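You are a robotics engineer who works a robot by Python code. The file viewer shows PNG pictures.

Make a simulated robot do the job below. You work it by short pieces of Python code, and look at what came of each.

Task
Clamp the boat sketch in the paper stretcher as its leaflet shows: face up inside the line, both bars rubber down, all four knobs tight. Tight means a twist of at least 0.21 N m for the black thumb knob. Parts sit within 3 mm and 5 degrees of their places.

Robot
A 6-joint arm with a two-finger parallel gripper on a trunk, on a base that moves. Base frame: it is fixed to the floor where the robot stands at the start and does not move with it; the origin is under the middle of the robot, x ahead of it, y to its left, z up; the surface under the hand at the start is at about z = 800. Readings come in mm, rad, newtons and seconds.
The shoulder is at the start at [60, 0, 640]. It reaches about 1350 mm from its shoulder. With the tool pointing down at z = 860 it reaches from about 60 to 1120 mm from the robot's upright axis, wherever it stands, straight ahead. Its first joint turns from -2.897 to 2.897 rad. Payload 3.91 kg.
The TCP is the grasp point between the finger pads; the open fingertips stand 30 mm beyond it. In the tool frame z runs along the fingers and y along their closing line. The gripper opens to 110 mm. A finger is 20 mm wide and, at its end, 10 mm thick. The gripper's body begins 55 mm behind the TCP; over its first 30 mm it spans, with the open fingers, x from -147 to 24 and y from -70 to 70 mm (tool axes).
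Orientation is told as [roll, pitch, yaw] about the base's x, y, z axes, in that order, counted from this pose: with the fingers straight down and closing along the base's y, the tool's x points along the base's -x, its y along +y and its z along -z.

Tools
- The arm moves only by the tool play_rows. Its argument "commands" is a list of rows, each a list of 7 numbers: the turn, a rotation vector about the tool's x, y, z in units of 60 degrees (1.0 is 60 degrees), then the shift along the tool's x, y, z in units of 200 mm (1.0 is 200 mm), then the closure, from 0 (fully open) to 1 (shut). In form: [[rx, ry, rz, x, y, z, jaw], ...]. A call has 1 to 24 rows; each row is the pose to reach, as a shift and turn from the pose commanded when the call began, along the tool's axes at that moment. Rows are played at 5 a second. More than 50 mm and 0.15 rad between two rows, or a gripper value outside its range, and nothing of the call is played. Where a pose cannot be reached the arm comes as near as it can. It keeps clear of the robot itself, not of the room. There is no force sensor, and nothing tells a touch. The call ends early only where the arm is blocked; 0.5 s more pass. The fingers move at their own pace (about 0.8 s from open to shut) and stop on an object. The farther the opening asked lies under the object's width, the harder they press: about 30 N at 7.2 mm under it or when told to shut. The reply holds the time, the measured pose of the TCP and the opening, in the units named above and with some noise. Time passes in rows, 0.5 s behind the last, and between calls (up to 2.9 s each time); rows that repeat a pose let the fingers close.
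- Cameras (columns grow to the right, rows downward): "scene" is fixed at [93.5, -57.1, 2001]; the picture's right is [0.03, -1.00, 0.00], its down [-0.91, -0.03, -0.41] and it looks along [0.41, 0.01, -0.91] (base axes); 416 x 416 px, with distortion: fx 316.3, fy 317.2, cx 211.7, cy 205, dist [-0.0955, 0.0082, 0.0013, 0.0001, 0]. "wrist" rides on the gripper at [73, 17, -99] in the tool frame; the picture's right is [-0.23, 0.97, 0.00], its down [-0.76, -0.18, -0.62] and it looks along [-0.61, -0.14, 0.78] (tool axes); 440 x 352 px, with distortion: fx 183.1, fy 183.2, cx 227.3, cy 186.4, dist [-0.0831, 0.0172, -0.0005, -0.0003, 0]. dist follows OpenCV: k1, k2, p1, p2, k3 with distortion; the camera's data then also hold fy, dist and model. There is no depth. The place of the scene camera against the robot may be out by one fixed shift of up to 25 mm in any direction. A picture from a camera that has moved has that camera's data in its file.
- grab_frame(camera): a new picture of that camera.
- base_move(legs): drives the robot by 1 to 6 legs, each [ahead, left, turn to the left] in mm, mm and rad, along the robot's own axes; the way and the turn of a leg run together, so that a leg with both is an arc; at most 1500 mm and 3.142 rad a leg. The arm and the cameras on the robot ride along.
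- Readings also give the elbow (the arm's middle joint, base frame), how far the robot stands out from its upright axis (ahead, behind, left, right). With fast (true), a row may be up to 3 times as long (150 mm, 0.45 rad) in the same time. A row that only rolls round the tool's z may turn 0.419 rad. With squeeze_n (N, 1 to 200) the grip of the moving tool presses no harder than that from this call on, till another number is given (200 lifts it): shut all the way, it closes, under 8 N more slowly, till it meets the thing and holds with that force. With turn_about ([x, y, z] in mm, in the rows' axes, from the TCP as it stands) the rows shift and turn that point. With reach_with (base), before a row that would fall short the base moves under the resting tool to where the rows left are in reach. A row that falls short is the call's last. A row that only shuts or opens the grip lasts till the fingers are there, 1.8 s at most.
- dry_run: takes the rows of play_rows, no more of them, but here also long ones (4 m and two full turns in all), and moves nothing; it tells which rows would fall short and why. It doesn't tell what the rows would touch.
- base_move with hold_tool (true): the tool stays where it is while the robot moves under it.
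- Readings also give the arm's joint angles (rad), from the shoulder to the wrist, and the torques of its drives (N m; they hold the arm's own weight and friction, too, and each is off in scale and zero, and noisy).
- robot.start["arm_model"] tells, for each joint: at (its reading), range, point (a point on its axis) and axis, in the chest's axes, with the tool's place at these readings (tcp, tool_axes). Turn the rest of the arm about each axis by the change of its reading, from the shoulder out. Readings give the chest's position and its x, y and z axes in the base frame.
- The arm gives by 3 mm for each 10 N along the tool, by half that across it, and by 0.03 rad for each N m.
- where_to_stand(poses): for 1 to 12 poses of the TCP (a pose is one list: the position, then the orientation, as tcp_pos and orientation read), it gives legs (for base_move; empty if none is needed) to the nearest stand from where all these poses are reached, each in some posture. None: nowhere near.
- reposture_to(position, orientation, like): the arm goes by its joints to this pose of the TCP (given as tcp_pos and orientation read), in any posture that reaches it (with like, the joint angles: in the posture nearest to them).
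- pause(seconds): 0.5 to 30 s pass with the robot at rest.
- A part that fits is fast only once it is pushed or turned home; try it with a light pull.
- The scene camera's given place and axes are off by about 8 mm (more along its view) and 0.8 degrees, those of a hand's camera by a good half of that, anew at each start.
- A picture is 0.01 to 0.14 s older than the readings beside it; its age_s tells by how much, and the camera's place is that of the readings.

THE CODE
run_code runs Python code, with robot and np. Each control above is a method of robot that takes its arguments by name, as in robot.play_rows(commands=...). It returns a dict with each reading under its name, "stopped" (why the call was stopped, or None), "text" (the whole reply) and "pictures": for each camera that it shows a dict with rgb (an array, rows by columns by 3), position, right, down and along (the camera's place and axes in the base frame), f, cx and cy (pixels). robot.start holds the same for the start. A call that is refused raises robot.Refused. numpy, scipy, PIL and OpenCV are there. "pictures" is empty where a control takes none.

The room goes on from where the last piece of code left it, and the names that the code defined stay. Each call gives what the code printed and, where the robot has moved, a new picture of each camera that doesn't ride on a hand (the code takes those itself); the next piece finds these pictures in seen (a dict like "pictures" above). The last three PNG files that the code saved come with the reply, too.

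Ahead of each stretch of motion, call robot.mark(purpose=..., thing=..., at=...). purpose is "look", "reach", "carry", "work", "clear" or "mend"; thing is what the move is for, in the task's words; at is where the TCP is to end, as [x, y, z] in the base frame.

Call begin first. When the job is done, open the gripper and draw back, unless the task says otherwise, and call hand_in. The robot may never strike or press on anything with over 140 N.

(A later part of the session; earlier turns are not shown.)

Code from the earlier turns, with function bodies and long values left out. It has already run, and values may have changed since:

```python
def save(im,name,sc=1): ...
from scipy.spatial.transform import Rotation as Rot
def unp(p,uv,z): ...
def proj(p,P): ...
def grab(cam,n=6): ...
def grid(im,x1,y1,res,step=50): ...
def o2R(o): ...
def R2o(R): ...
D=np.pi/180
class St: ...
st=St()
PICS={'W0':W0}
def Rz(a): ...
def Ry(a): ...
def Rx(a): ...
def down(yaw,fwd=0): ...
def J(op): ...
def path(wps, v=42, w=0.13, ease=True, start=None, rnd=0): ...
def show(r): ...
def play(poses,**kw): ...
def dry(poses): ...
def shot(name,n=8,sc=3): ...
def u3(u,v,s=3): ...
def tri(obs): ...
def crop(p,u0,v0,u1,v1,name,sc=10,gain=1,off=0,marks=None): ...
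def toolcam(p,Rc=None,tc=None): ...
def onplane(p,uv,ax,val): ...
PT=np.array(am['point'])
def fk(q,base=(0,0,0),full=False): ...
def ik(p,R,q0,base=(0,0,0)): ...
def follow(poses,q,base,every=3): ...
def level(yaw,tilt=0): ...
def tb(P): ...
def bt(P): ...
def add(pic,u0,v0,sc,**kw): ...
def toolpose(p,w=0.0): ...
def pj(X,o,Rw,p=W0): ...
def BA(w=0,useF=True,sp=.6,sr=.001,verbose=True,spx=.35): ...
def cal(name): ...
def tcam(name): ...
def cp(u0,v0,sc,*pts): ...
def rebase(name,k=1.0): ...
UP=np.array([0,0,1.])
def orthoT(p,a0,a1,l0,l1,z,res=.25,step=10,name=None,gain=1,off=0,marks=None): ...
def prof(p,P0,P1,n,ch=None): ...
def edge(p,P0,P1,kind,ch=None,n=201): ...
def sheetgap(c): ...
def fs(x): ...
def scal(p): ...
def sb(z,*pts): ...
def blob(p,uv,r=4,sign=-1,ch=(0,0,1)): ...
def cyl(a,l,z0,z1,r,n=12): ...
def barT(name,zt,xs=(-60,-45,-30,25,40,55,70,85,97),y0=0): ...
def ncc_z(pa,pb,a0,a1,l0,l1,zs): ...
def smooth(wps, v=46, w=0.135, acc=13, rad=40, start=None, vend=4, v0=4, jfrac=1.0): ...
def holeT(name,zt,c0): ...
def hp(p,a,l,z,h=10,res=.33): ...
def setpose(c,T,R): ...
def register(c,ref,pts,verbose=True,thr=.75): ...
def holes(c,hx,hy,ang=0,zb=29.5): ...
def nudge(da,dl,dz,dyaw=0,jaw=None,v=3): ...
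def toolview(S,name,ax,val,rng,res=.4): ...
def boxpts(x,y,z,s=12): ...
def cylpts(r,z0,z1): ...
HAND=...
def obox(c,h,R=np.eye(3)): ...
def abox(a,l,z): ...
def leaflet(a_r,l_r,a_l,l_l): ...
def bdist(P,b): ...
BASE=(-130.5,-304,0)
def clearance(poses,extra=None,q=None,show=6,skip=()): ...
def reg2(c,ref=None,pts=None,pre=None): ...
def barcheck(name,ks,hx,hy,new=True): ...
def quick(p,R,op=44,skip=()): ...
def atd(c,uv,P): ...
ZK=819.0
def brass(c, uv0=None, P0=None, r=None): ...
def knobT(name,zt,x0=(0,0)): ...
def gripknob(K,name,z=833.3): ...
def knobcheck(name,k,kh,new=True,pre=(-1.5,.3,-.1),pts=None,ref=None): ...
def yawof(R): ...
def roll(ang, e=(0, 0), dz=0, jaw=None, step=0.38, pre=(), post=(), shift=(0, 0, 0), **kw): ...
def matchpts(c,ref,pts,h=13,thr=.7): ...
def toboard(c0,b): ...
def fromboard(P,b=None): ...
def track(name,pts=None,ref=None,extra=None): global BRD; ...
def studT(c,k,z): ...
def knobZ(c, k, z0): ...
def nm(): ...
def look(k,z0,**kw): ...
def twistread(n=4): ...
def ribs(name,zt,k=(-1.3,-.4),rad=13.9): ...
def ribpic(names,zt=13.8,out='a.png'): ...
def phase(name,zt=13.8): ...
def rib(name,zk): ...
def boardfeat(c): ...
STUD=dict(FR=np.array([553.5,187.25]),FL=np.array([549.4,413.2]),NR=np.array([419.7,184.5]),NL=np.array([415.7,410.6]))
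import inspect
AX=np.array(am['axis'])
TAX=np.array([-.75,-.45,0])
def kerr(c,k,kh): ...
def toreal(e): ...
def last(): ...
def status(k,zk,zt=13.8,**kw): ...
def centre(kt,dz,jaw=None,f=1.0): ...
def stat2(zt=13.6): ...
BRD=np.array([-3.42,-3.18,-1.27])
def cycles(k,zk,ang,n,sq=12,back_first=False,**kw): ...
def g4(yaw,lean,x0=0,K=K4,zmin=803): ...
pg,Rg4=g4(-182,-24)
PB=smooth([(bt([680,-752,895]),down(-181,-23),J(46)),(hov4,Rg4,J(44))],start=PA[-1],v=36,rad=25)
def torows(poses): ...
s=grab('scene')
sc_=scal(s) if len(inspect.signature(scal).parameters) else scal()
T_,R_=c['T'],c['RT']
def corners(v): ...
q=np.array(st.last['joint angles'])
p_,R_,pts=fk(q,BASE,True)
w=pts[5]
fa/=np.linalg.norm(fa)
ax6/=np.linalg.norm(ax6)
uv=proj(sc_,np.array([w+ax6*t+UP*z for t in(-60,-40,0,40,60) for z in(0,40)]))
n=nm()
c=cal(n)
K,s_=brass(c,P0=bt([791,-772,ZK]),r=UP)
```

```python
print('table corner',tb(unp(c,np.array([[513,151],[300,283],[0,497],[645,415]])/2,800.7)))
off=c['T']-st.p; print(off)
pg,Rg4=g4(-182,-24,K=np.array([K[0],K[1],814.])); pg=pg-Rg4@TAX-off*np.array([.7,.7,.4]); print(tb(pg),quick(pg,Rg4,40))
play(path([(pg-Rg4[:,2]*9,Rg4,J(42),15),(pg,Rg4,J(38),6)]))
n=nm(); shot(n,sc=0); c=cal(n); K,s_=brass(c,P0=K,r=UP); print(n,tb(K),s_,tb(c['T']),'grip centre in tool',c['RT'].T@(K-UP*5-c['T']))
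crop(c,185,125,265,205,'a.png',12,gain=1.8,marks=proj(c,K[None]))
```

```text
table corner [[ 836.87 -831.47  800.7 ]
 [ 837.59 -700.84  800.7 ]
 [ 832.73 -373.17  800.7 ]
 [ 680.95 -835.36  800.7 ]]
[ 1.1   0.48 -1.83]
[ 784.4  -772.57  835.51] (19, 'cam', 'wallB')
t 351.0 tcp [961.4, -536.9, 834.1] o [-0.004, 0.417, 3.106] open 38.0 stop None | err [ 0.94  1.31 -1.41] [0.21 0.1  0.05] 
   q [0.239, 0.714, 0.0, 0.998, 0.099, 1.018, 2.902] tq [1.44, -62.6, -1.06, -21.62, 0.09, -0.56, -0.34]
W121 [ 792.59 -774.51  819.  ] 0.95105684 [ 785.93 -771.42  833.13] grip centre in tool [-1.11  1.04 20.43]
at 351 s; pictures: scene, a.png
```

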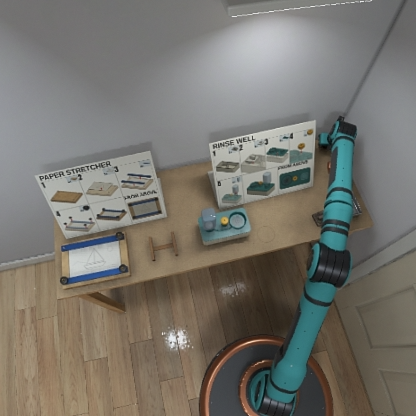

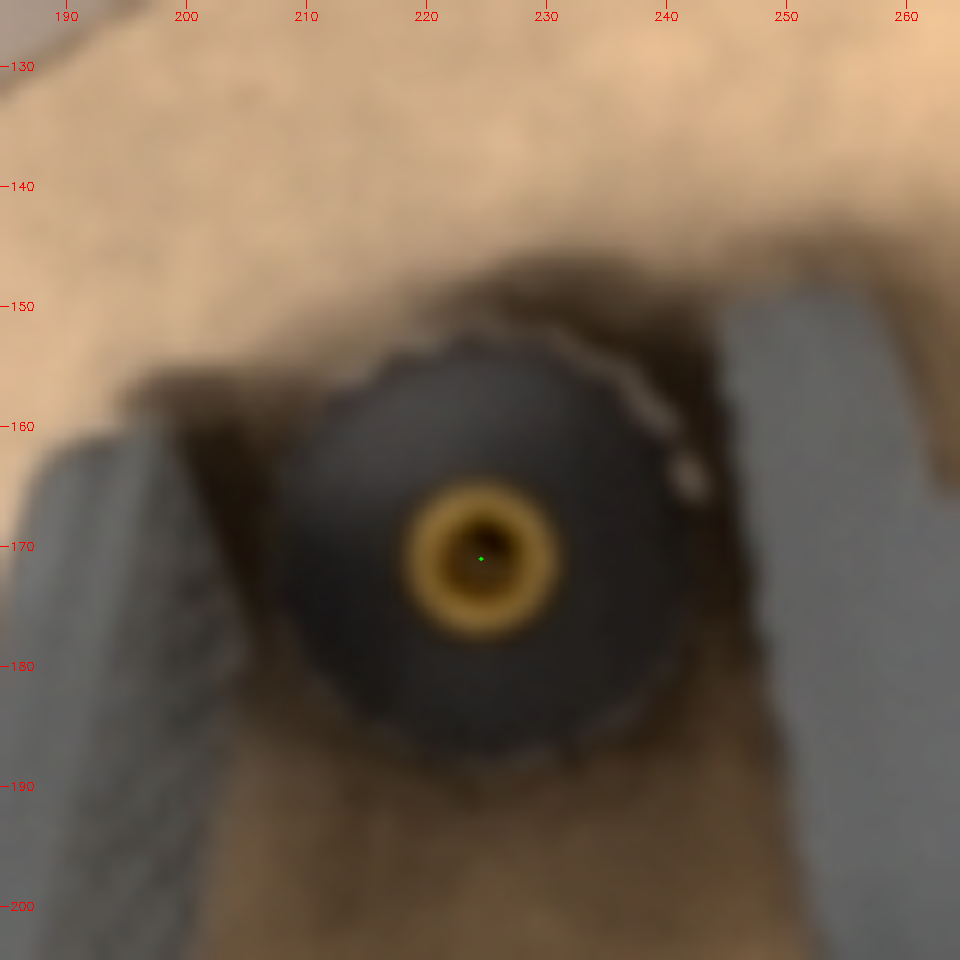

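```python
play([(st.p,st.R,1.0)])
n=nm(); shot(n,sc=0); c=cal(n); K,s_=brass(c,P0=K,r=UP); print(n,tb(K),s_,tb(c['T']),R2o(c['RT'])/D)
k4=c['RT'].T@(K-c['T']); u4=c['RT'].T@UP; print('top in tool',k4,'axis in tool',u4, np.degrees(np.arctan2(u4[0],-u4[2])))
crop(c,185,125,265,205,'a.png',12,gain=2.2,marks=proj(c,np.array([K+[14.25*np.cos(t),14.25*np.sin(t),z] for t in np.arange(0,6.28,.35) for z in(-1,)])))
```

```text
t 351.5 tcp [961.4, -536.8, 834.2] o [-0.004, 0.416, 3.105] open 28.3 stop None | err [ 0.94  1.41 -1.31] [ 0.22  0.16 -0.  ] 
   q [0.239, 0.714, 0.0, 0.997, 0.101, 1.021, 2.902] tq [0.95, -63.0, -1.58, -21.92, 0.2, -0.44, -0.38]
W122 [ 792.96 -773.16  819.  ] 0.9221045 [ 785.94 -771.3   833.26] [ -0.18  23.87 178.08]
top in tool [ 0.87 -0.25 15.98] axis in tool [ 0.4  -0.   -0.91] 23.873733290540038
at 352 s; pictures: scene, a.png
```

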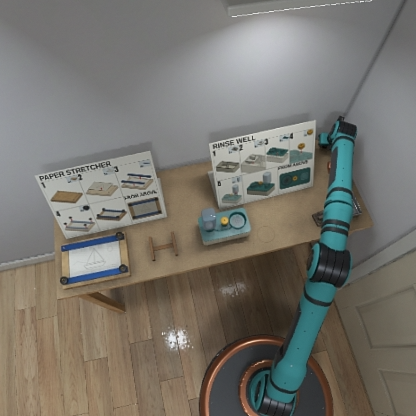

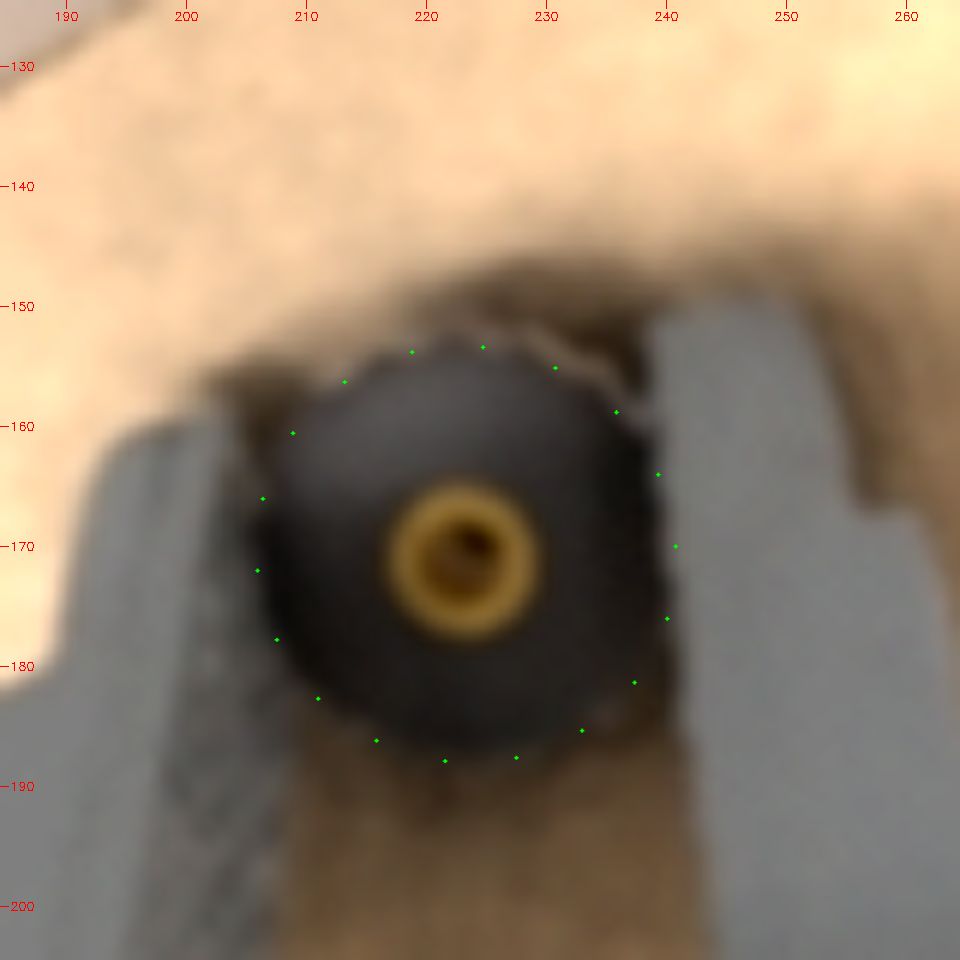

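```python
c77=toboard(cal('W77'),[-0.81,-5.14,-1.18]); b_keep=BRD.copy(); BRD=np.array([-0.81,-5.14,-1.18]); c77=track('W77'); BRD=b_keep
crop(c77,366,40,398,70,'a.png',28,gain=1.3,marks=proj(c77,cyl(*STUD['FL'],837.3,845,2.75)))
print(STUD)
kb4=k4-18*u4   # knob bottom in tool
KNP4=np.array([k4-u4*d+Rot.from_rotvec(u4*t).as_matrix()@np.array([0,14.3,0]) for d in(0,10,18) for t in np.arange(0,6.28,.8)])
LEAN=-23.9; Rf=down(200,LEAN); print('knob axis there',Rf@u4)
hk=fromboard([*STUD['FL'],866],np.array([-2,-5,-1.3])); h=hk-Rf@kb4; print(tb(hk),tb(h))
p0=st.p.copy()
PA=smooth([(p0-st.R[:,2]*40,st.R,1.0),(bt([680,-752,897]),down(-181,-23),1.0),(bt([560,-708,928]),down(-168,-14),1.0)],v=40,rad=22)
print(len(PA)); qA=clearance(PA,extra=KNP4)
W=[(bt([515,-610,948]),down(-135,-6),1.0),(bt([465,-430,968]),down(-80),1.0),(bt([415,-170,980]),down(5),1.0),(bt([445,40,965]),down(72,-6),1.0),(bt([490,250,945]),down(140,-16),1.0),(h+bt([-6,-14,22]),down(196,LEAN),1.0),(h,Rf,1.0)]
PB=smooth(W,start=PA[-1],v=62,w=.32,acc=20,rad=28,v0=8,vend=4)
print(len(PB)); clearance(PB,q=qA,extra=KNP4,show=8)
for p_,R_,j_ in PB: print(np.round(tb(p_),1), round(float(yawof(R_)),1), 'low %.0f'%min((p_+v@R_.T)[:,2].min() for v in list(HAND.values())+[KNP4]))
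```

```text
track n 13 board [-0.81 -5.15 -1.18] dz 0.64 med px 0.05
{'FR': array([553.54, 187.81]), 'FL': array([549.4, 413.2]), 'NR': array([419.7, 184.5]), 'NL': array([415.57, 411.21])}
knob axis there [-0.  0.  1.]
[549.95 406.71 866.  ] [542.72 405.91 898.26]
10
clear [(('cam', 'wallB'), 22, 0), (('body', 'wallR'), 23, 0), (('cam', 'wallR'), 31, 0), (('wrist', 'wallR'), 41, 0), (('body', 'rw0'), 45, 3), (('fing', 'wallB'), 46, 0)] unreach [] q7 2.58..2.90 q end [0.31 0.34 0.   1.42 0.13 1.17 2.58]
24
clear [(('brown', 'bottle'), 42, 11), (('load', 'bottle'), 42, 11), (('fing', 'bottle'), 44, 9), (('body', 'bottle'), 45, 11), (('load', 'ps0'), 57, 23), (('fing', 'ps0'), 61, 23), (('load', 'well'), 65, 7), (('load', 'yel'), 66, 9)] unreach [] q7 -2.30..2.51 q end [-1.1   0.57  0.    1.14 -0.31  1.14 -2.3 ]
[ 553.2 -693.2  931. ] -163.0 low 895
[ 538.9 -662.1  937.4] -152.4 low 901
[ 517.7 -614.   946.7] -136.5 low 909
[ 500.6 -558.   953.8] -119.1 low 916
[ 484.7 -501.   960.1] -101.7 low 922
[ 469.1 -444.1  966.3] -84.3 low 928
[ 457.2 -389.3  969.9] -66.7 low 932
[ 446.8 -335.5  972.4] -49.1 low 934
[ 436.5 -281.6  974.8] -31.5 low 937
[ 426.1 -227.8  977.3] -13.9 low 939
[ 417.4 -173.8  979.2] 3.7 low 941
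[ 422.3 -119.   976.4] 21.2 low 938
[430.1 -64.1 972.4] 38.8 low 935
[438.   -9.1 968.5] 56.3 low 931
[446.5  45.7 964.4] 73.8 low 927
[457.8  99.6 959.3] 91.1 low 923
[469.3 153.5 954.2] 108.4 low 918
[480.9 207.3 949.1] 126.0 low 914
[493.2 258.8 943.3] 143.6 low 908
[507.6 303.4 935.7] 160.8 low 902
[522.1 347.6 928. ] 178.2 low 895
[533.8 382.9 920.6] -167.5 low 888
[540.6 400.9 906.2] -161.4 low 874
[542.7 405.9 898.3] -160.0 low 866
at 352 s; pictures: a.png
```

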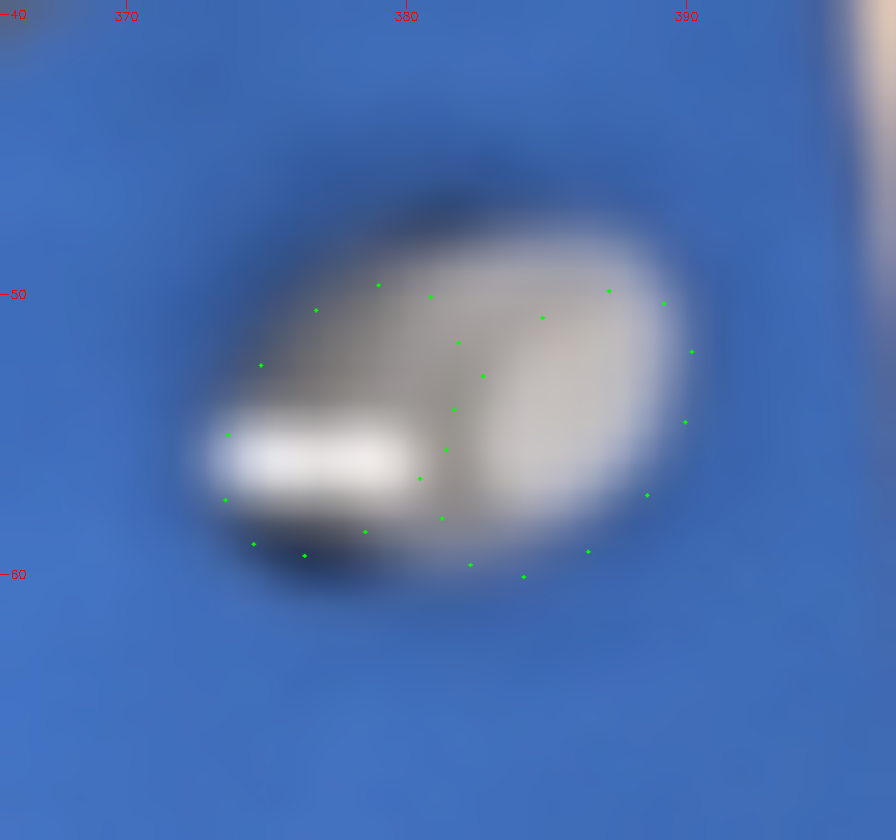

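```python
u_=proj(c77,bt(np.array([[*STUD['FL'],845]])))[0]; s_=tb(unp(c77,u_+[0,-1.3],845))[0]; print(s_); STUD['FL']=s_[:2].copy()
hk=fromboard([*STUD['FL'],864],np.array([-2,-5,-1.3]))+bt([-14,0,0]); h=hk-Rf@kb4
PA=smooth([(p0-st.R[:,2]*40,st.R,1.0),(bt([680,-752,897]),down(-181,-23),1.0),(bt([560,-708,928]),down(-168,-14),1.0),(bt([510,-600,948]),down(-135,-6),1.0),(bt([470,-450,966]),down(-88),1.0)],v=46,w=.24,acc=11,rad=22,vend=14)
print(len(PA)); qA=clearance(PA,extra=KNP4)
W=[(bt([415,-170,980]),down(0),1.0),(bt([445,40,965]),down(70,-6),1.0),(bt([488,250,945]),down(140,-16),1.0),(h+bt([-8,-16,22]),down(195,LEAN),1.0),(h,Rf,1.0)]
PB=smooth(W,start=PA[-1],v=50,w=.27,acc=18,rad=28,v0=10,vend=4)
print(len(PB)); clearance(PB,q=qA,extra=KNP4,show=8)
robot.mark(purpose='carry',thing='fourth knob',at=[float(x) for x in h+bt([14,0,-23])])
play(PA,fast=True)
n=nm(); shot(n,n=4,sc=2); T=tcam(n); T['RT']=np.eye(3); print(brass(T,P0=k4,r=u4),k4)
```

```text
[549.54 413.95 845.  ]
15
clear [(('cam', 'wallB'), 22, 0), (('body', 'wallR'), 23, 0), (('cam', 'wallR'), 31, 0), (('wrist', 'wallR'), 41, 0), (('body', 'rw0'), 45, 3), (('fing', 'wallB'), 46, 0)] unreach [] q7 1.52..2.90 q end [0.01 0.09 0.   1.67 0.   1.38 1.52]
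22
clear [(('load', 'bottle'), 40, 5), (('brown', 'bottle'), 41, 7), (('fing', 'bottle'), 42, 5), (('body', 'bottle'), 45, 7), (('load', 'yel'), 61, 4), (('fing', 'yel'), 64, 4), (('load', 'well'), 67, 2), (('load', 'ps0'), 68, 21)] unreach [] q7 -2.28..1.45 q end [-1.11  0.55  0.    1.17 -0.31  1.13 -2.28]
t 355.8 tcp [571.2, -310.0, 963.1] o [-0.006, 0.003, -1.532] open 28.3 stop None | err [-0.88  0.03 -2.9 ] [0.16 0.35 0.22] 
   q [0.012, 0.079, 0.0, 1.679, 0.003, 1.386, 1.522] tq [0.09, -29.91, -1.23, -21.0, -0.09, -0.2, -0.19]
(array([ 0.14, -0.65, 15.66]), np.float32(0.5794205)) [ 0.87 -0.25 15.98]
at 356 s; pictures: scene, W123.png
```

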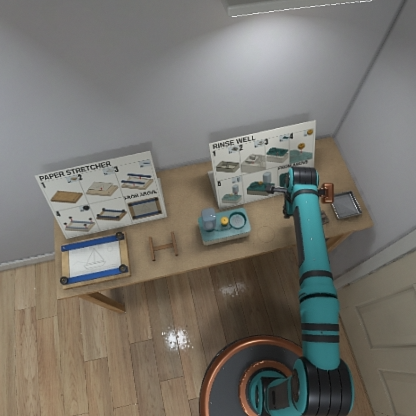

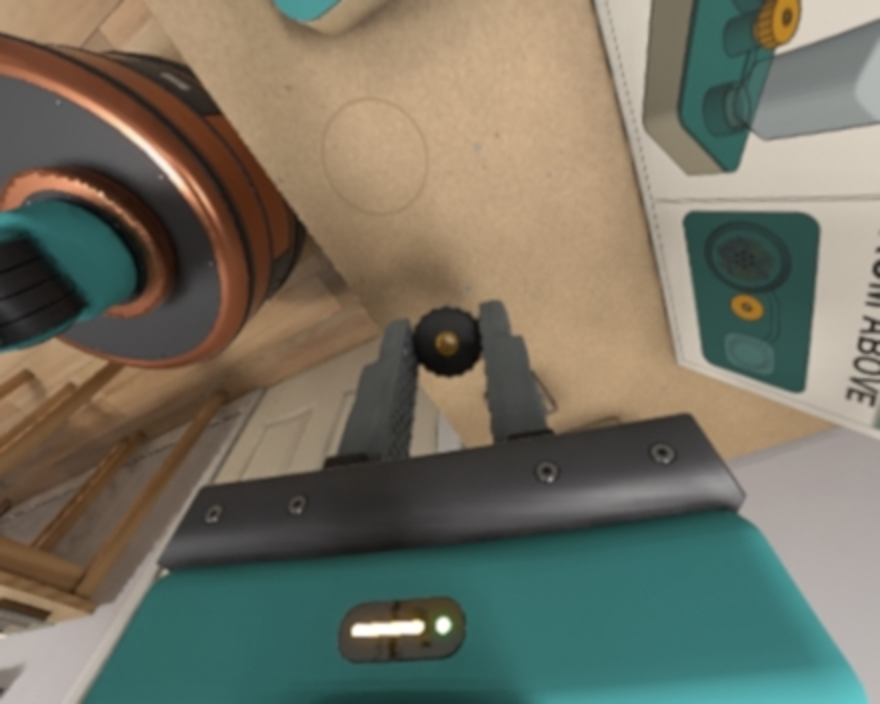

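```python
play(PB,fast=True)
BRD=np.array([-2.5,-5,-1.3])
n=nm(); shot(n,sc=2); c=track(n); T=tcam(n); T['RT']=np.eye(3); print(n,brass(T,P0=k4,r=u4),k4, 'axis',c['RT']@u4)
def kerr4(c,k=None):
    k=k4 if k is None else k
    B=tb(c['T']+c['RT']@(k-18*u4)); return STUD['FL']-B[:2],B[2]
print(kerr4(c), proj(c,bt(np.array([[*STUD['FL'],845]]))))
crop(c,195,130,255,195,'a.png',15,gain=1.6,marks=np.vstack([proj(c,cyl(*STUD['FL'],837.3,845,2.75)),proj(T,k4[None])]))
```

```text
t 361.2 tcp [401.6, 531.6, 895.1] o [-0.001, 0.42, -2.792] open 28.3 stop None | err [-1.22 -0.21 -1.16] [ 0.11 -0.14  0.05] 
   q [-1.115, 0.543, 0.0, 1.18, -0.318, 1.124, -2.278] tq [1.43, -55.37, -1.4, -20.77, -0.07, -0.21, -0.27]
track n 13 board [-2.87 -5.25 -1.37] dz -0.36 med px 0.07
W124 (array([ 0.87, -0.25, 15.98]), np.float32(0.70318264)) [ 0.87 -0.25 15.98] axis [-0.  0.  1.]
(array([14.32, -0.54]), np.float64(862.5028115066951)) [[226.12 150.11]]
at 361 s; pictures: scene, W124.png, a.png
```

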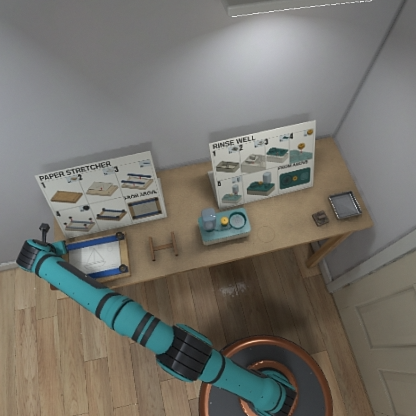

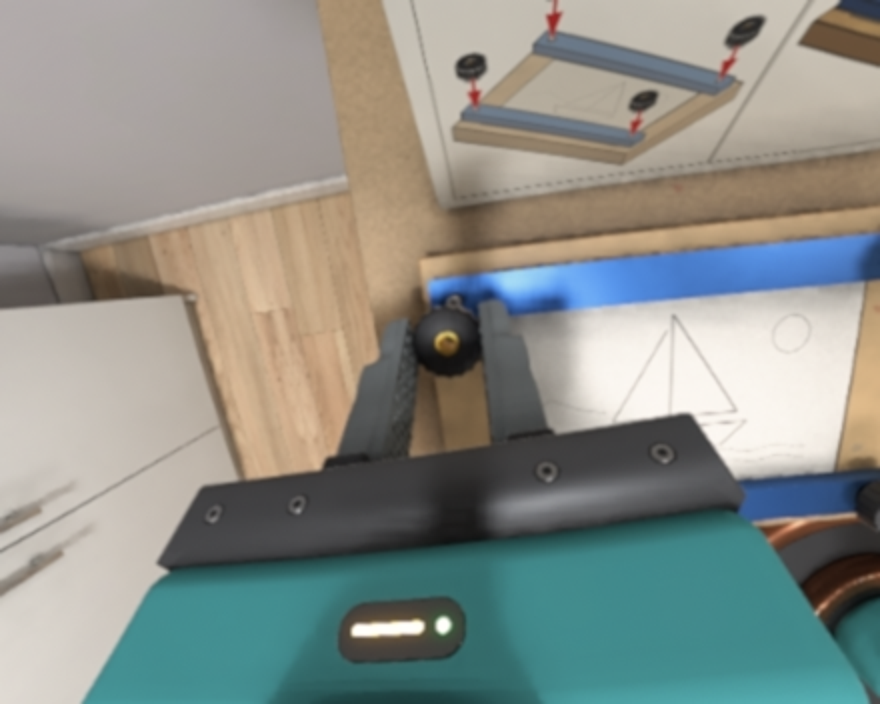

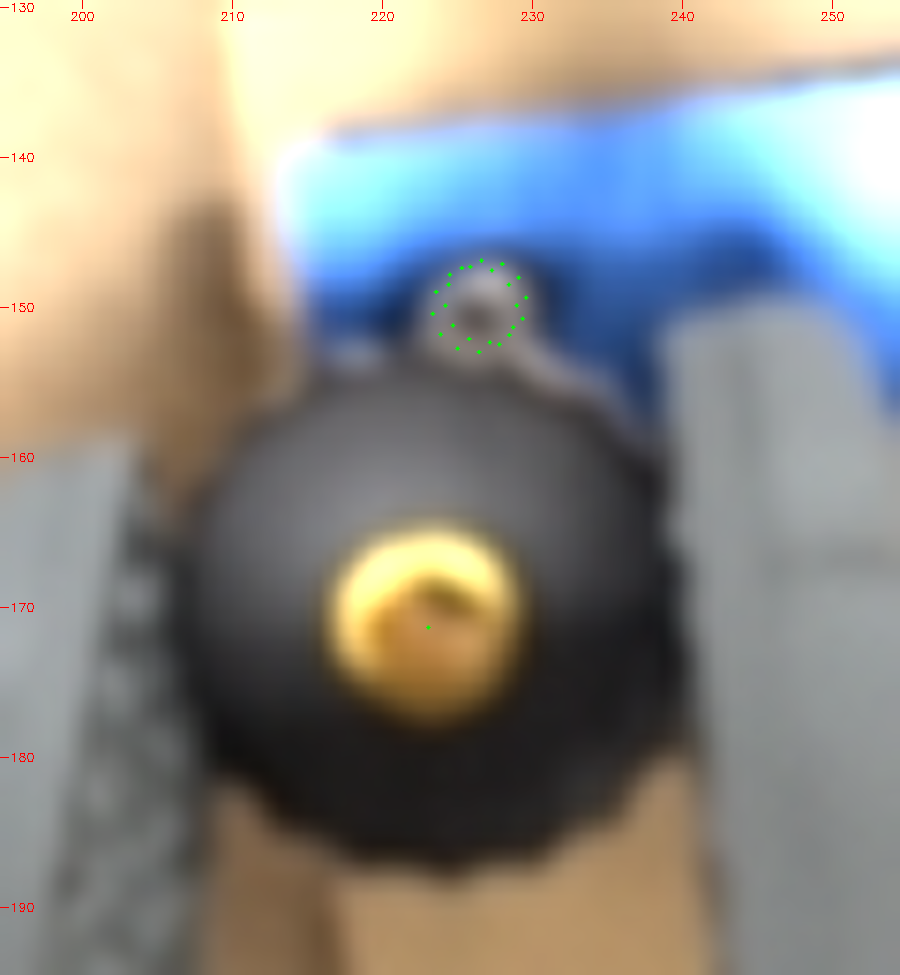

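```python
e,zb=kerr4(c); e=toreal(e)-[.3,0]; p1=st.p+bt([e[0],e[1],0])-UP*(zb-847.8)
play(path([(st.p+bt([e[0]*.92,e[1],-8]),st.R,1.0,9),(p1,st.R,1.0,5)]))
n=nm(); shot(n,sc=0); c=track(n); T=tcam(n); T['RT']=np.eye(3); print(n,brass(T,P0=k4,r=u4), kerr4(c),'axis',(c['RT']@u4/D))
crop(c,195,130,255,195,'a.png',15,gain=1.6,marks=np.vstack([proj(c,cyl(*STUD['FL'],845,845,2.75)),proj(T,k4[None])]))
```

```text
t 362.6 tcp [416.0, 533.5, 882.1] o [-0.001, 0.42, -2.792] open 28.3 stop None | err [-0.56 -1.15  0.54] [ 0.11 -0.14  0.05] 
   q [-1.101, 0.56, 0.0, 1.175, -0.316, 1.108, -2.286] tq [0.28, -55.23, -1.29, -21.26, -0.32, -0.36, -0.24]
track n 13 board [-2.15 -5.5  -1.28] dz 0.14 med px 0.06
W125 (array([ 0.87, -0.25, 15.98]), np.float32(0.7455159)) (array([-0.29,  0.78]), np.float64(849.7612866806439)) axis [-0.18  0.04 57.3 ]
at 363 s; pictures: scene, a.png
```

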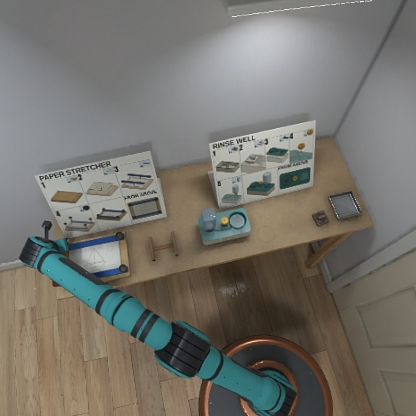

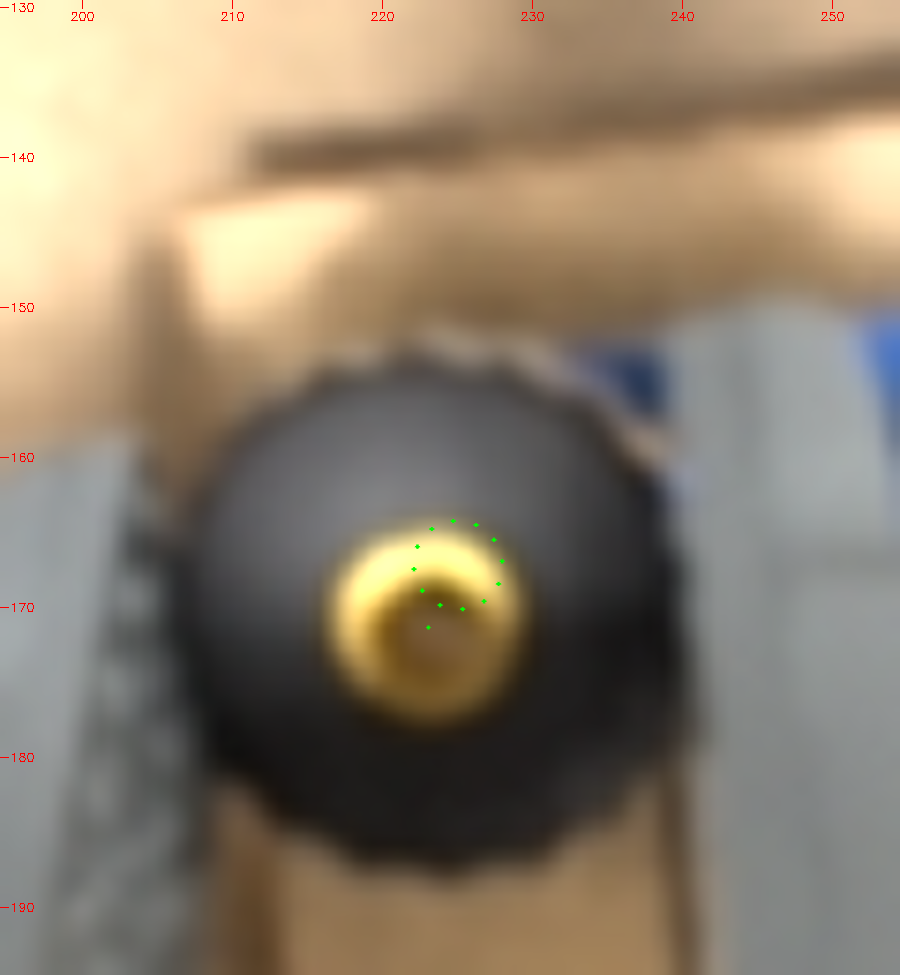

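```python
e,zb=kerr4(c); e=toreal(e)*.8
p1=st.p+bt([e[0],e[1],-2.5]); p2=p1-UP*(zb-2.5-840.2)
play([(p1,st.R,1.0),(p1*.7+p2*.3,st.R,1.0),(p1*.35+p2*.65,st.R,1.0),(p2,st.R,1.0)])
n=nm(); shot(n,sc=0); c=track(n); T=tcam(n); T['RT']=np.eye(3); print(n,brass(T,P0=k4,r=u4), kerr4(c),'axis',(c['RT']@u4/D))
crop(c,195,130,255,195,'a.png',15,gain=1.6,marks=proj(T,k4[None]))
```

```text
t 363.5 tcp [415.4, 535.4, 875.0] o [-0.002, 0.416, -2.793] open 28.3 stop None | err [-0.78  0.2   3.  ] [0.08 0.1  0.02] 
   q [-1.103, 0.564, 0.0, 1.182, -0.318, 1.1, -2.283] tq [-1.64, -52.99, -1.74, -21.06, 0.19, -0.93, -0.06]
track n 13 board [-2.23 -5.26 -1.23] dz -0.51 med px 0.05
W126 (array([ 0.87, -0.25, 15.98]), np.float32(0.73966837)) (array([-0.27, -0.12]), np.float64(842.4774200748313)) axis [-0.14  0.07 57.3 ]
at 364 s; pictures: scene, a.png
```

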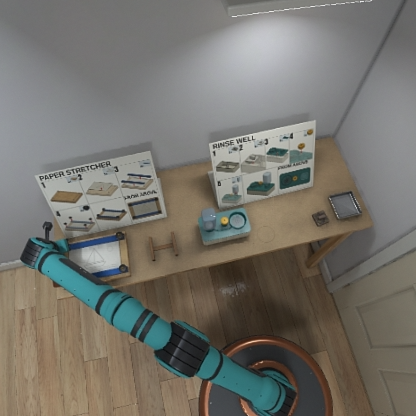

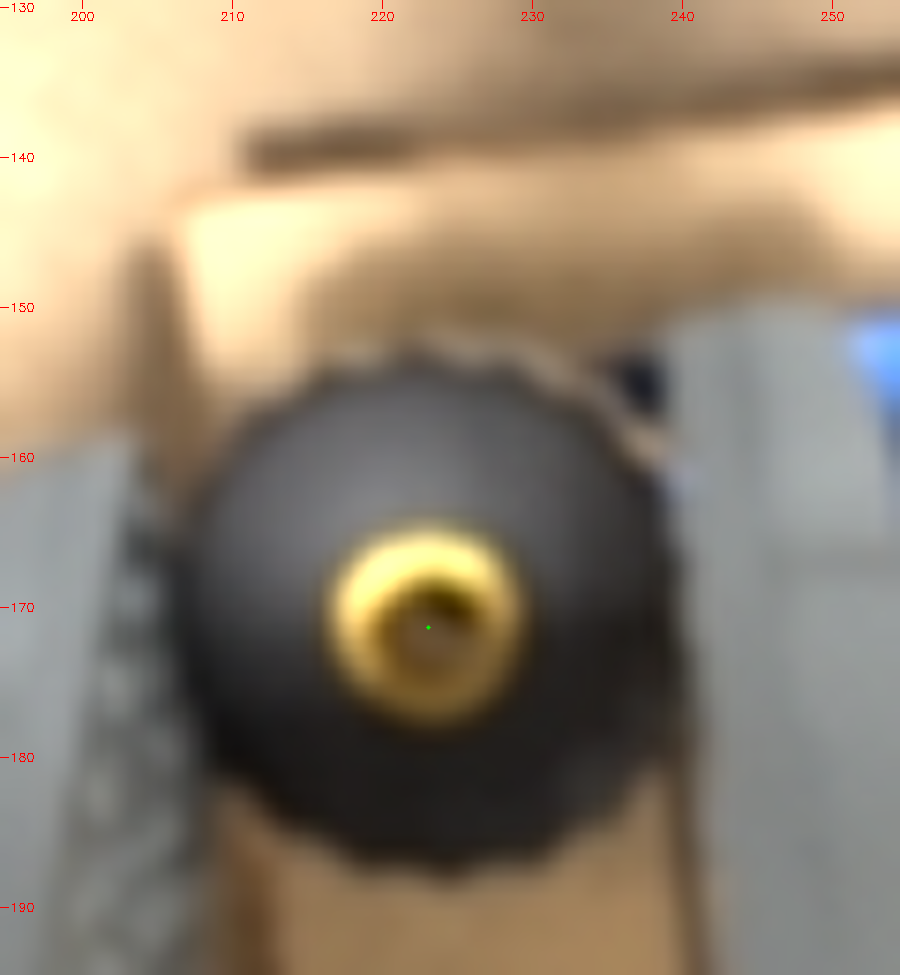

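```python
A_=st.p+st.R@(k4-TAX); inc=np.r_[.4,.8,np.ones(8),.8,.4]; fr=np.cumsum(inc)/inc.sum()
P=[(A_+Rz(-80*f*D)@(st.p-A_)-UP*.4*f,Rz(-80*f*D)@st.R,1.0) for f in fr]
clearance(P,show=3)
robot.mark(purpose='work',thing='fourth knob',at=[float(x) for x in P[-1][0]])
play(P)
n=nm(); shot(n,sc=2); c=track(n); T=tcam(n); T['RT']=np.eye(3); print(n,brass(T,P0=k4,r=u4), kerr4(c),'axis',(c['RT']@u4/D))
crop(c,195,130,255,195,'a.png',15,gain=1.6,marks=proj(T,k4[None]))
```

```text
clear [(('fing', 'ps0'), 45, 5), (('body', 'ps0'), 57, 11), (('cam', 'ps0'), 99, 0)] unreach [] q7 -2.23..-1.03 q end [-1.11  0.86  0.    0.67 -0.35  1.83 -1.03]
t 366.4 tcp [418.5, 544.9, 874.0] o [0.007, 0.42, 2.101] open 28.3 stop None | err [-1.41  0.18  2.4 ] [-0.33  0.23  0.22] 
   q [-1.117, 0.848, 0.0, 0.679, -0.358, 1.841, -1.035] tq [-0.48, -58.82, -0.68, -18.28, 0.16, -1.42, -0.27]
track n 9 board [-2.89 -4.88 -1.35] dz 0.54 med px 0.09
W127 (array([ 0.69, -0.05, 15.9 ]), np.float32(0.95098114)) (array([ 0.62, -0.01]), np.float64(842.605439884152)) axis [ 0.3   0.45 57.29]
at 366 s; pictures: scene, W127.png, a.png
```

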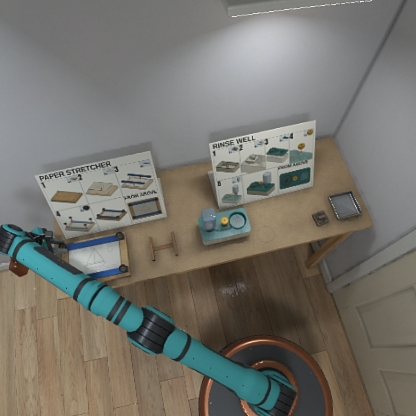

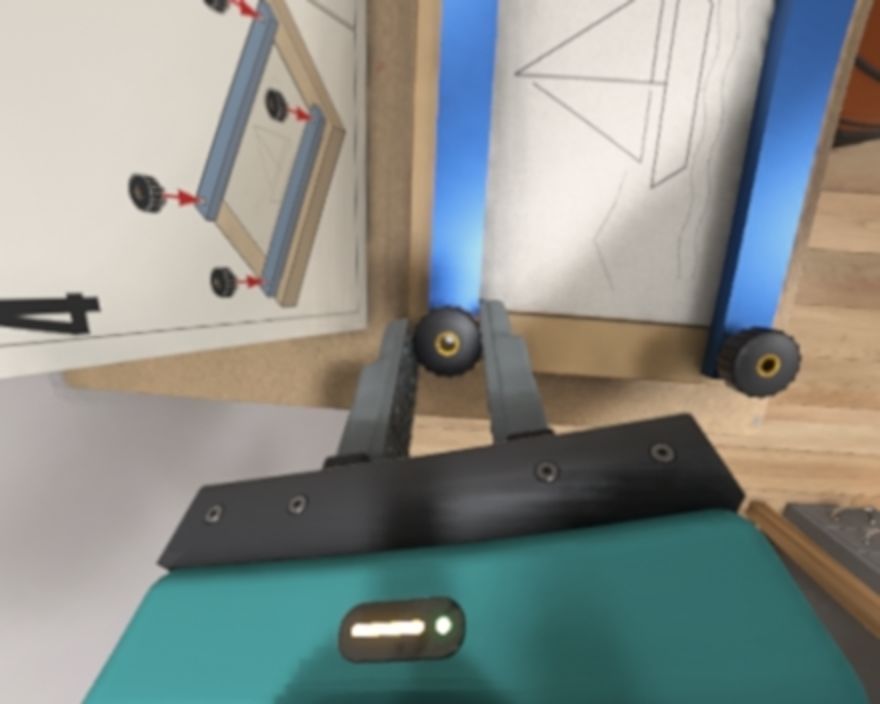

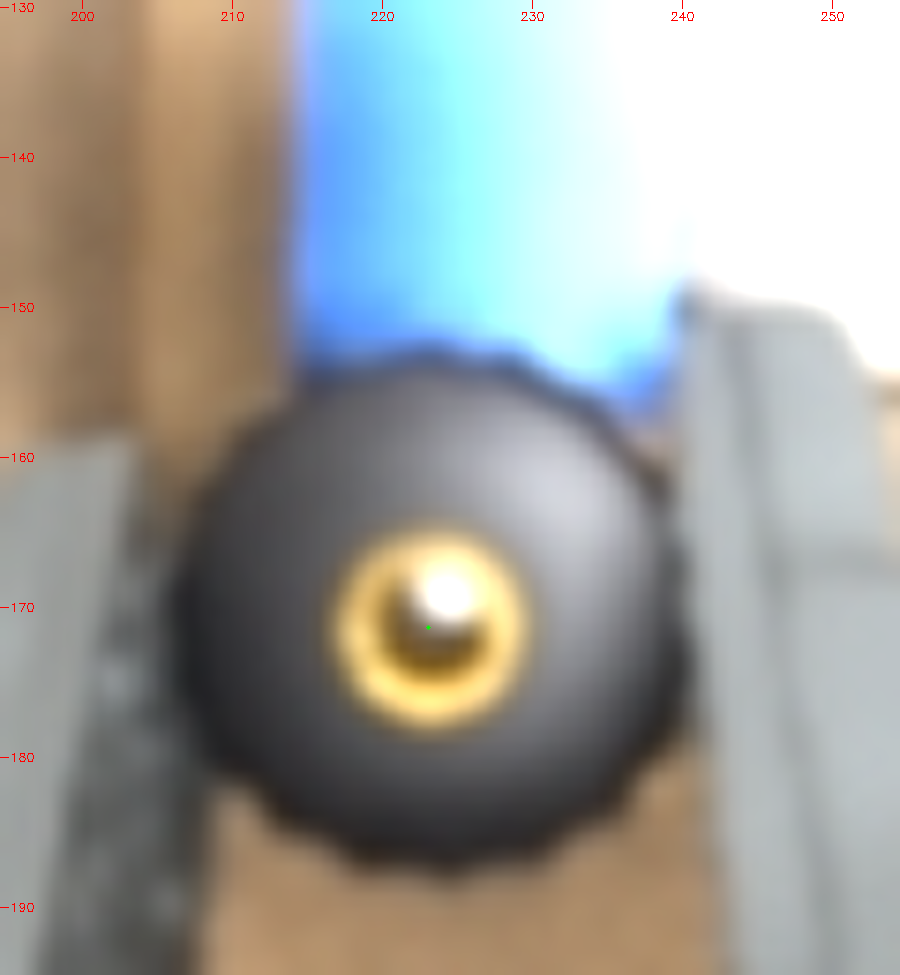

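```python
A_=st.p+st.R@(k4-TAX); kT0=k4-TAX; kT1=np.array([0,0,869.3-(A_[2]+2.4)])
print(tb(A_),kT1)
inc=np.r_[.4,.8,np.ones(12),.8,.4]; fr=np.cumsum(inc)/inc.sum(); P=[]
for f in fr:
    R_=down(120+112*f,LEAN*(1-min(1,f*1.15))); P.append((A_+UP*2.4*min(1,f*3)-R_@(kT0*(1-f)+kT1*f),R_,J(42-4*max(0,f*3-2))))
q_=clearance(P,show=3); print(np.round(tb(P[-1][0]),1), [round(min((p_+np.array([x,0,30])@R_.T)[2] for x in(-10,10)),1) for p_,R_,j in P])
for y in (60,50,45,40,35):
    print(y,end=' '); clearance([(P[-1][0],down(y),J(38))],show=2,q=q_+np.array([0,0,0,0,0,0,(232-y)*D]))
```

```text
[550.6  406.87 857.64] [0.   0.   9.26]
clear [(('fing', 'ps0'), 30, 1), (('cam', 'ps0'), 31, 12), (('body', 'ps0'), 51, 15)] unreach [15] q7 -3.01..-1.08 q end [-1.04  0.72  0.    0.89  0.    1.52 -3.01]
[550.6 406.9 869.3] [np.float64(840.2), np.float64(840.5), np.float64(840.7), np.float64(841.0), np.float64(841.3), np.float64(841.4), np.float64(841.2), np.float64(841.0), np.float64(840.8), np.float64(840.7), np.float64(840.5), np.float64(840.4), np.float64(840.2), np.float64(839.9), np.float64(839.5), np.float64(839.3)]
60 clear [(('fing', 'ps0'), 31, 0), (('body', 'ps0'), 45, 0)] unreach [] q7 -0.01..-0.01 q end [-1.04  0.72  0.    0.89  0.    1.52 -0.01]
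50 clear [(('fing', 'ps0'), 34, 0), (('brown', 'ps0'), 37, 0)] unreach [] q7 0.16..0.16 q end [-1.04  0.72  0.    0.89  0.    1.52  0.16]
45 clear [(('brown', 'ps0'), 28, 0), (('fing', 'ps0'), 35, 0)] unreach [] q7 0.25..0.25 q end [-1.04  0.72  0.    0.89  0.    1.52  0.25]
40 clear [(('brown', 'ps0'), 18, 0), (('fing', 'ps0'), 37, 0)] unreach [] q7 0.34..0.34 q end [-1.04  0.72  0.    0.89  0.    1.52  0.34]
35 clear [(('brown', 'ps0'), 9, 0), (('fing', 'ps0'), 39, 0)] unreach [] q7 0.43..0.43 q end [-1.04  0.72  0.    0.89  0.    1.52  0.43]
at 366 s; pictures: none, as the robot has not moved
```

```python
P=[]
for f in fr:
    R_=down(120+109*f,LEAN*(1-min(1,f*1.15))); P.append((A_+UP*2.4*min(1,f*3)-R_@(kT0*(1-f)+kT1*f),R_,J(42-4*max(0,f*3-2))))
robot.mark(purpose='work',thing='fourth knob',at=[float(x) for x in P[-1][0]])
play([(st.p,st.R,J(42))]+P)
c,zk=look('FL',859.5); kt=knobT(last(),c['T'][2]-zk); print(kt)
crop(PICS[last()],185,125,265,195,'a.png',12,gain=1.5); save(PICS[last()]['rgb'],'b.png',2)
```

```text
t 370.7 tcp [422.8, 538.9, 869.3] o [-0.001, -0.001, -2.288] open 38.8 stop None | err [-0.92  1.16  0.  ] [-0.01  0.08 -0.09] 
   q [-1.038, 0.714, 0.0, 0.901, 0.002, 1.524, -2.955] tq [-0.29, -61.67, -1.5, -21.59, 0.03, -0.01, -0.21]
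track n 1 board [-3.69 -6.22 -1.21] dz -0.02 med px 0.00
    W128 tool [551.58 416.26 869.59] axis in tool [-2.95  0.75] knob top 859.46 (miss 0.72, 0.98)
(array([-2.8 ,  0.  , 10.12]), np.float32(0.9793526))
at 371 s; pictures: scene, a.png, b.png
```

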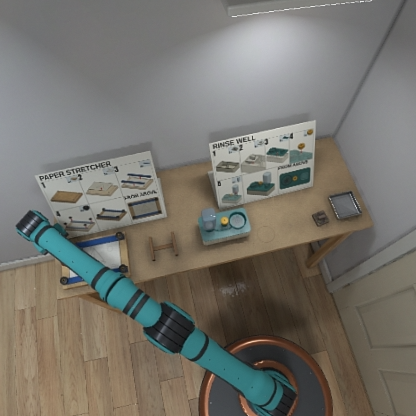

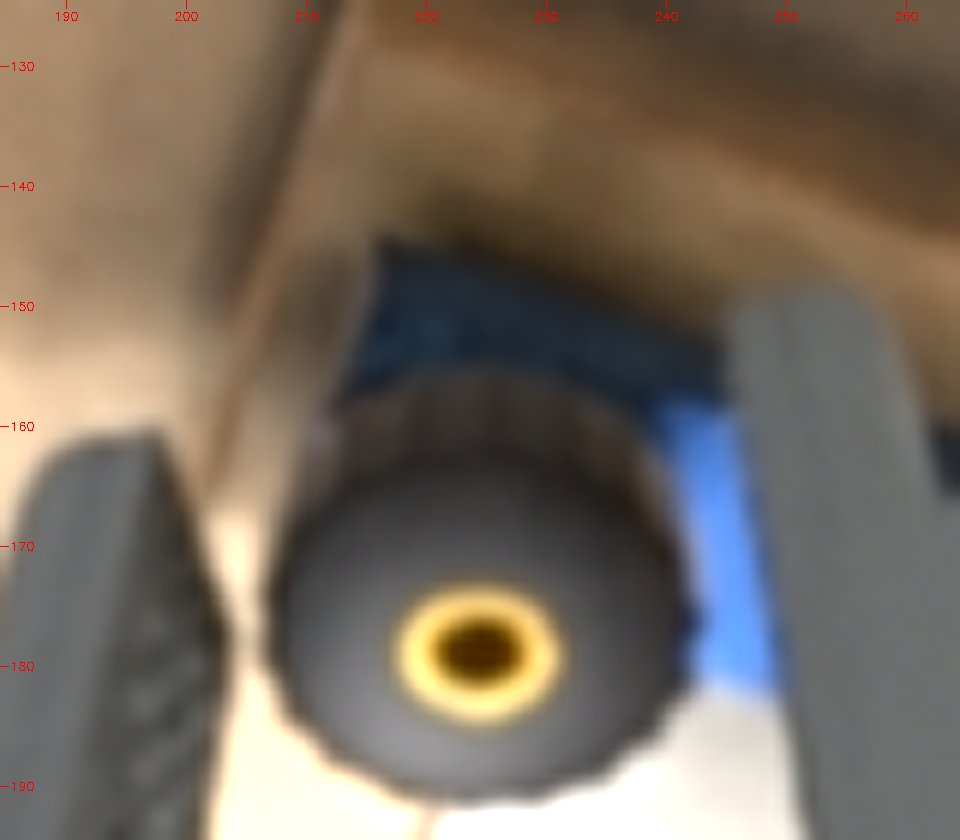

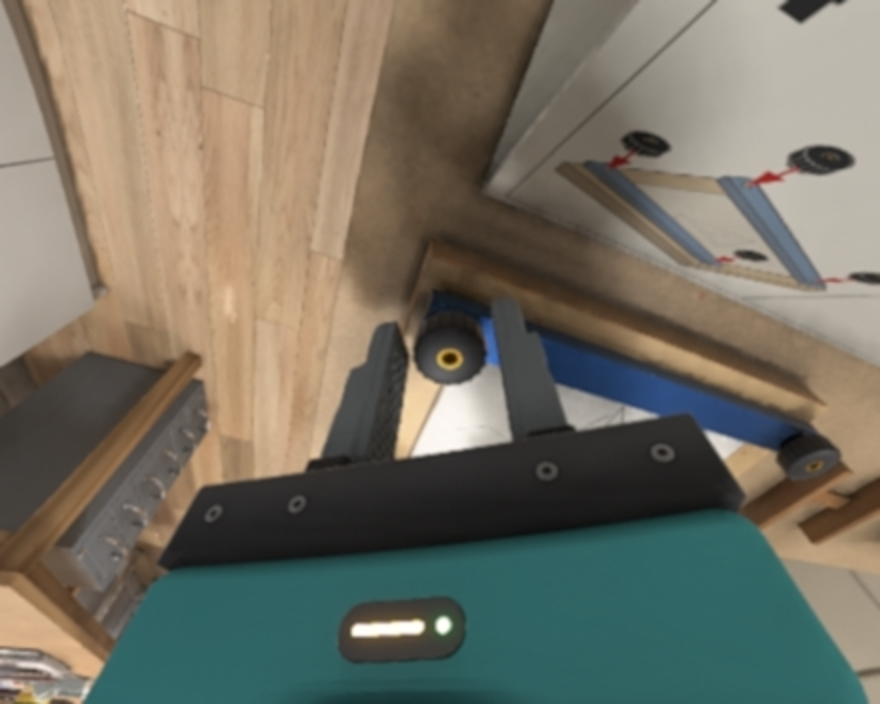

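```python
BRD=np.array([-2.9,-5,-1.33])
d=st.R@np.array([-1.5,.35,0]); play([(st.p+d,st.R,J(34))])
n0=nm(); shot(n0,n=4,sc=0); c=cal(n0); kt=knobT(n0,c['T'][2]-859.5); print(kt)
if np.linalg.norm(kt[0][:2]-TAX[:2])<1.2:
    c,zk,why=cycles('FL',859.5,185,2); print(zk,why); save(PICS[last()]['rgb'],'b.png',2)
```

```text
t 371.5 tcp [423.1, 536.9, 869.5] o [-0.001, -0.002, -2.288] open 33.3 stop None | err [0.1  0.53 0.2 ] [-0.05  0.12 -0.09] 
   q [-1.038, 0.71, 0.0, 0.906, 0.002, 1.522, -2.955] tq [1.01, -60.93, -1.15, -20.26, 0.05, 0.12, -0.22]
(array([-1.4 , -1.4 , 10.62]), np.float32(0.96543896))
t 374.8 tcp [424.6, 537.3, 869.7] o [0.002, -0.003, 0.762] open 28.6 stop None | err [1.6  0.93 0.4 ] [ 0.2  -0.04 -0.34] 
   q [-1.038, 0.707, 0.0, 0.911, 0.0, 1.515, 0.278] tq [-0.75, -63.54, -0.42, -20.5, 0.03, 1.09, -0.26]
track n 4 board [-1.38 -6.21 -1.47] dz -0.44 med px 0.05
    W130 tool [547.95 414.44 869.22] axis in tool [-1.08 -1.27] knob top 858.33 (miss 0.75, 0.87)
    twist -0.03  drop 1.17
t 377.6 tcp [422.4, 535.6, 870.6] o [-0.004, -0.005, -2.287] open 38.2 stop None | err [-0.6  -0.77  1.3 ] [-0.07  0.36 -0.04] 
   q [-1.038, 0.709, 0.0, 0.908, 0.003, 1.522, -2.957] tq [-0.38, -61.68, -1.18, -20.95, 0.0, 0.15, -0.26]
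t 380.9 tcp [422.8, 538.0, 868.9] o [-0.001, -0.001, 0.765] open 28.2 stop None | err [-0.2   1.63 -0.4 ] [-0.   -0.08 -0.17] 
   q [-1.038, 0.709, 0.0, 0.908, 0.0, 1.518, 0.276] tq [1.25, -59.98, -1.58, -18.88, -0.22, 0.6, -0.24]
track n 4 board [-1.1  -5.65 -1.47] dz 0.41 med px 0.05
    W131 tool [547.59 414.13 870.  ] axis in tool [-1.59 -1.14] knob top 857.78 (miss 0.72, 0.88)
    twist -0.01  drop 0.55
857.7797005410282 free
at 381 s; pictures: scene, b.png
```

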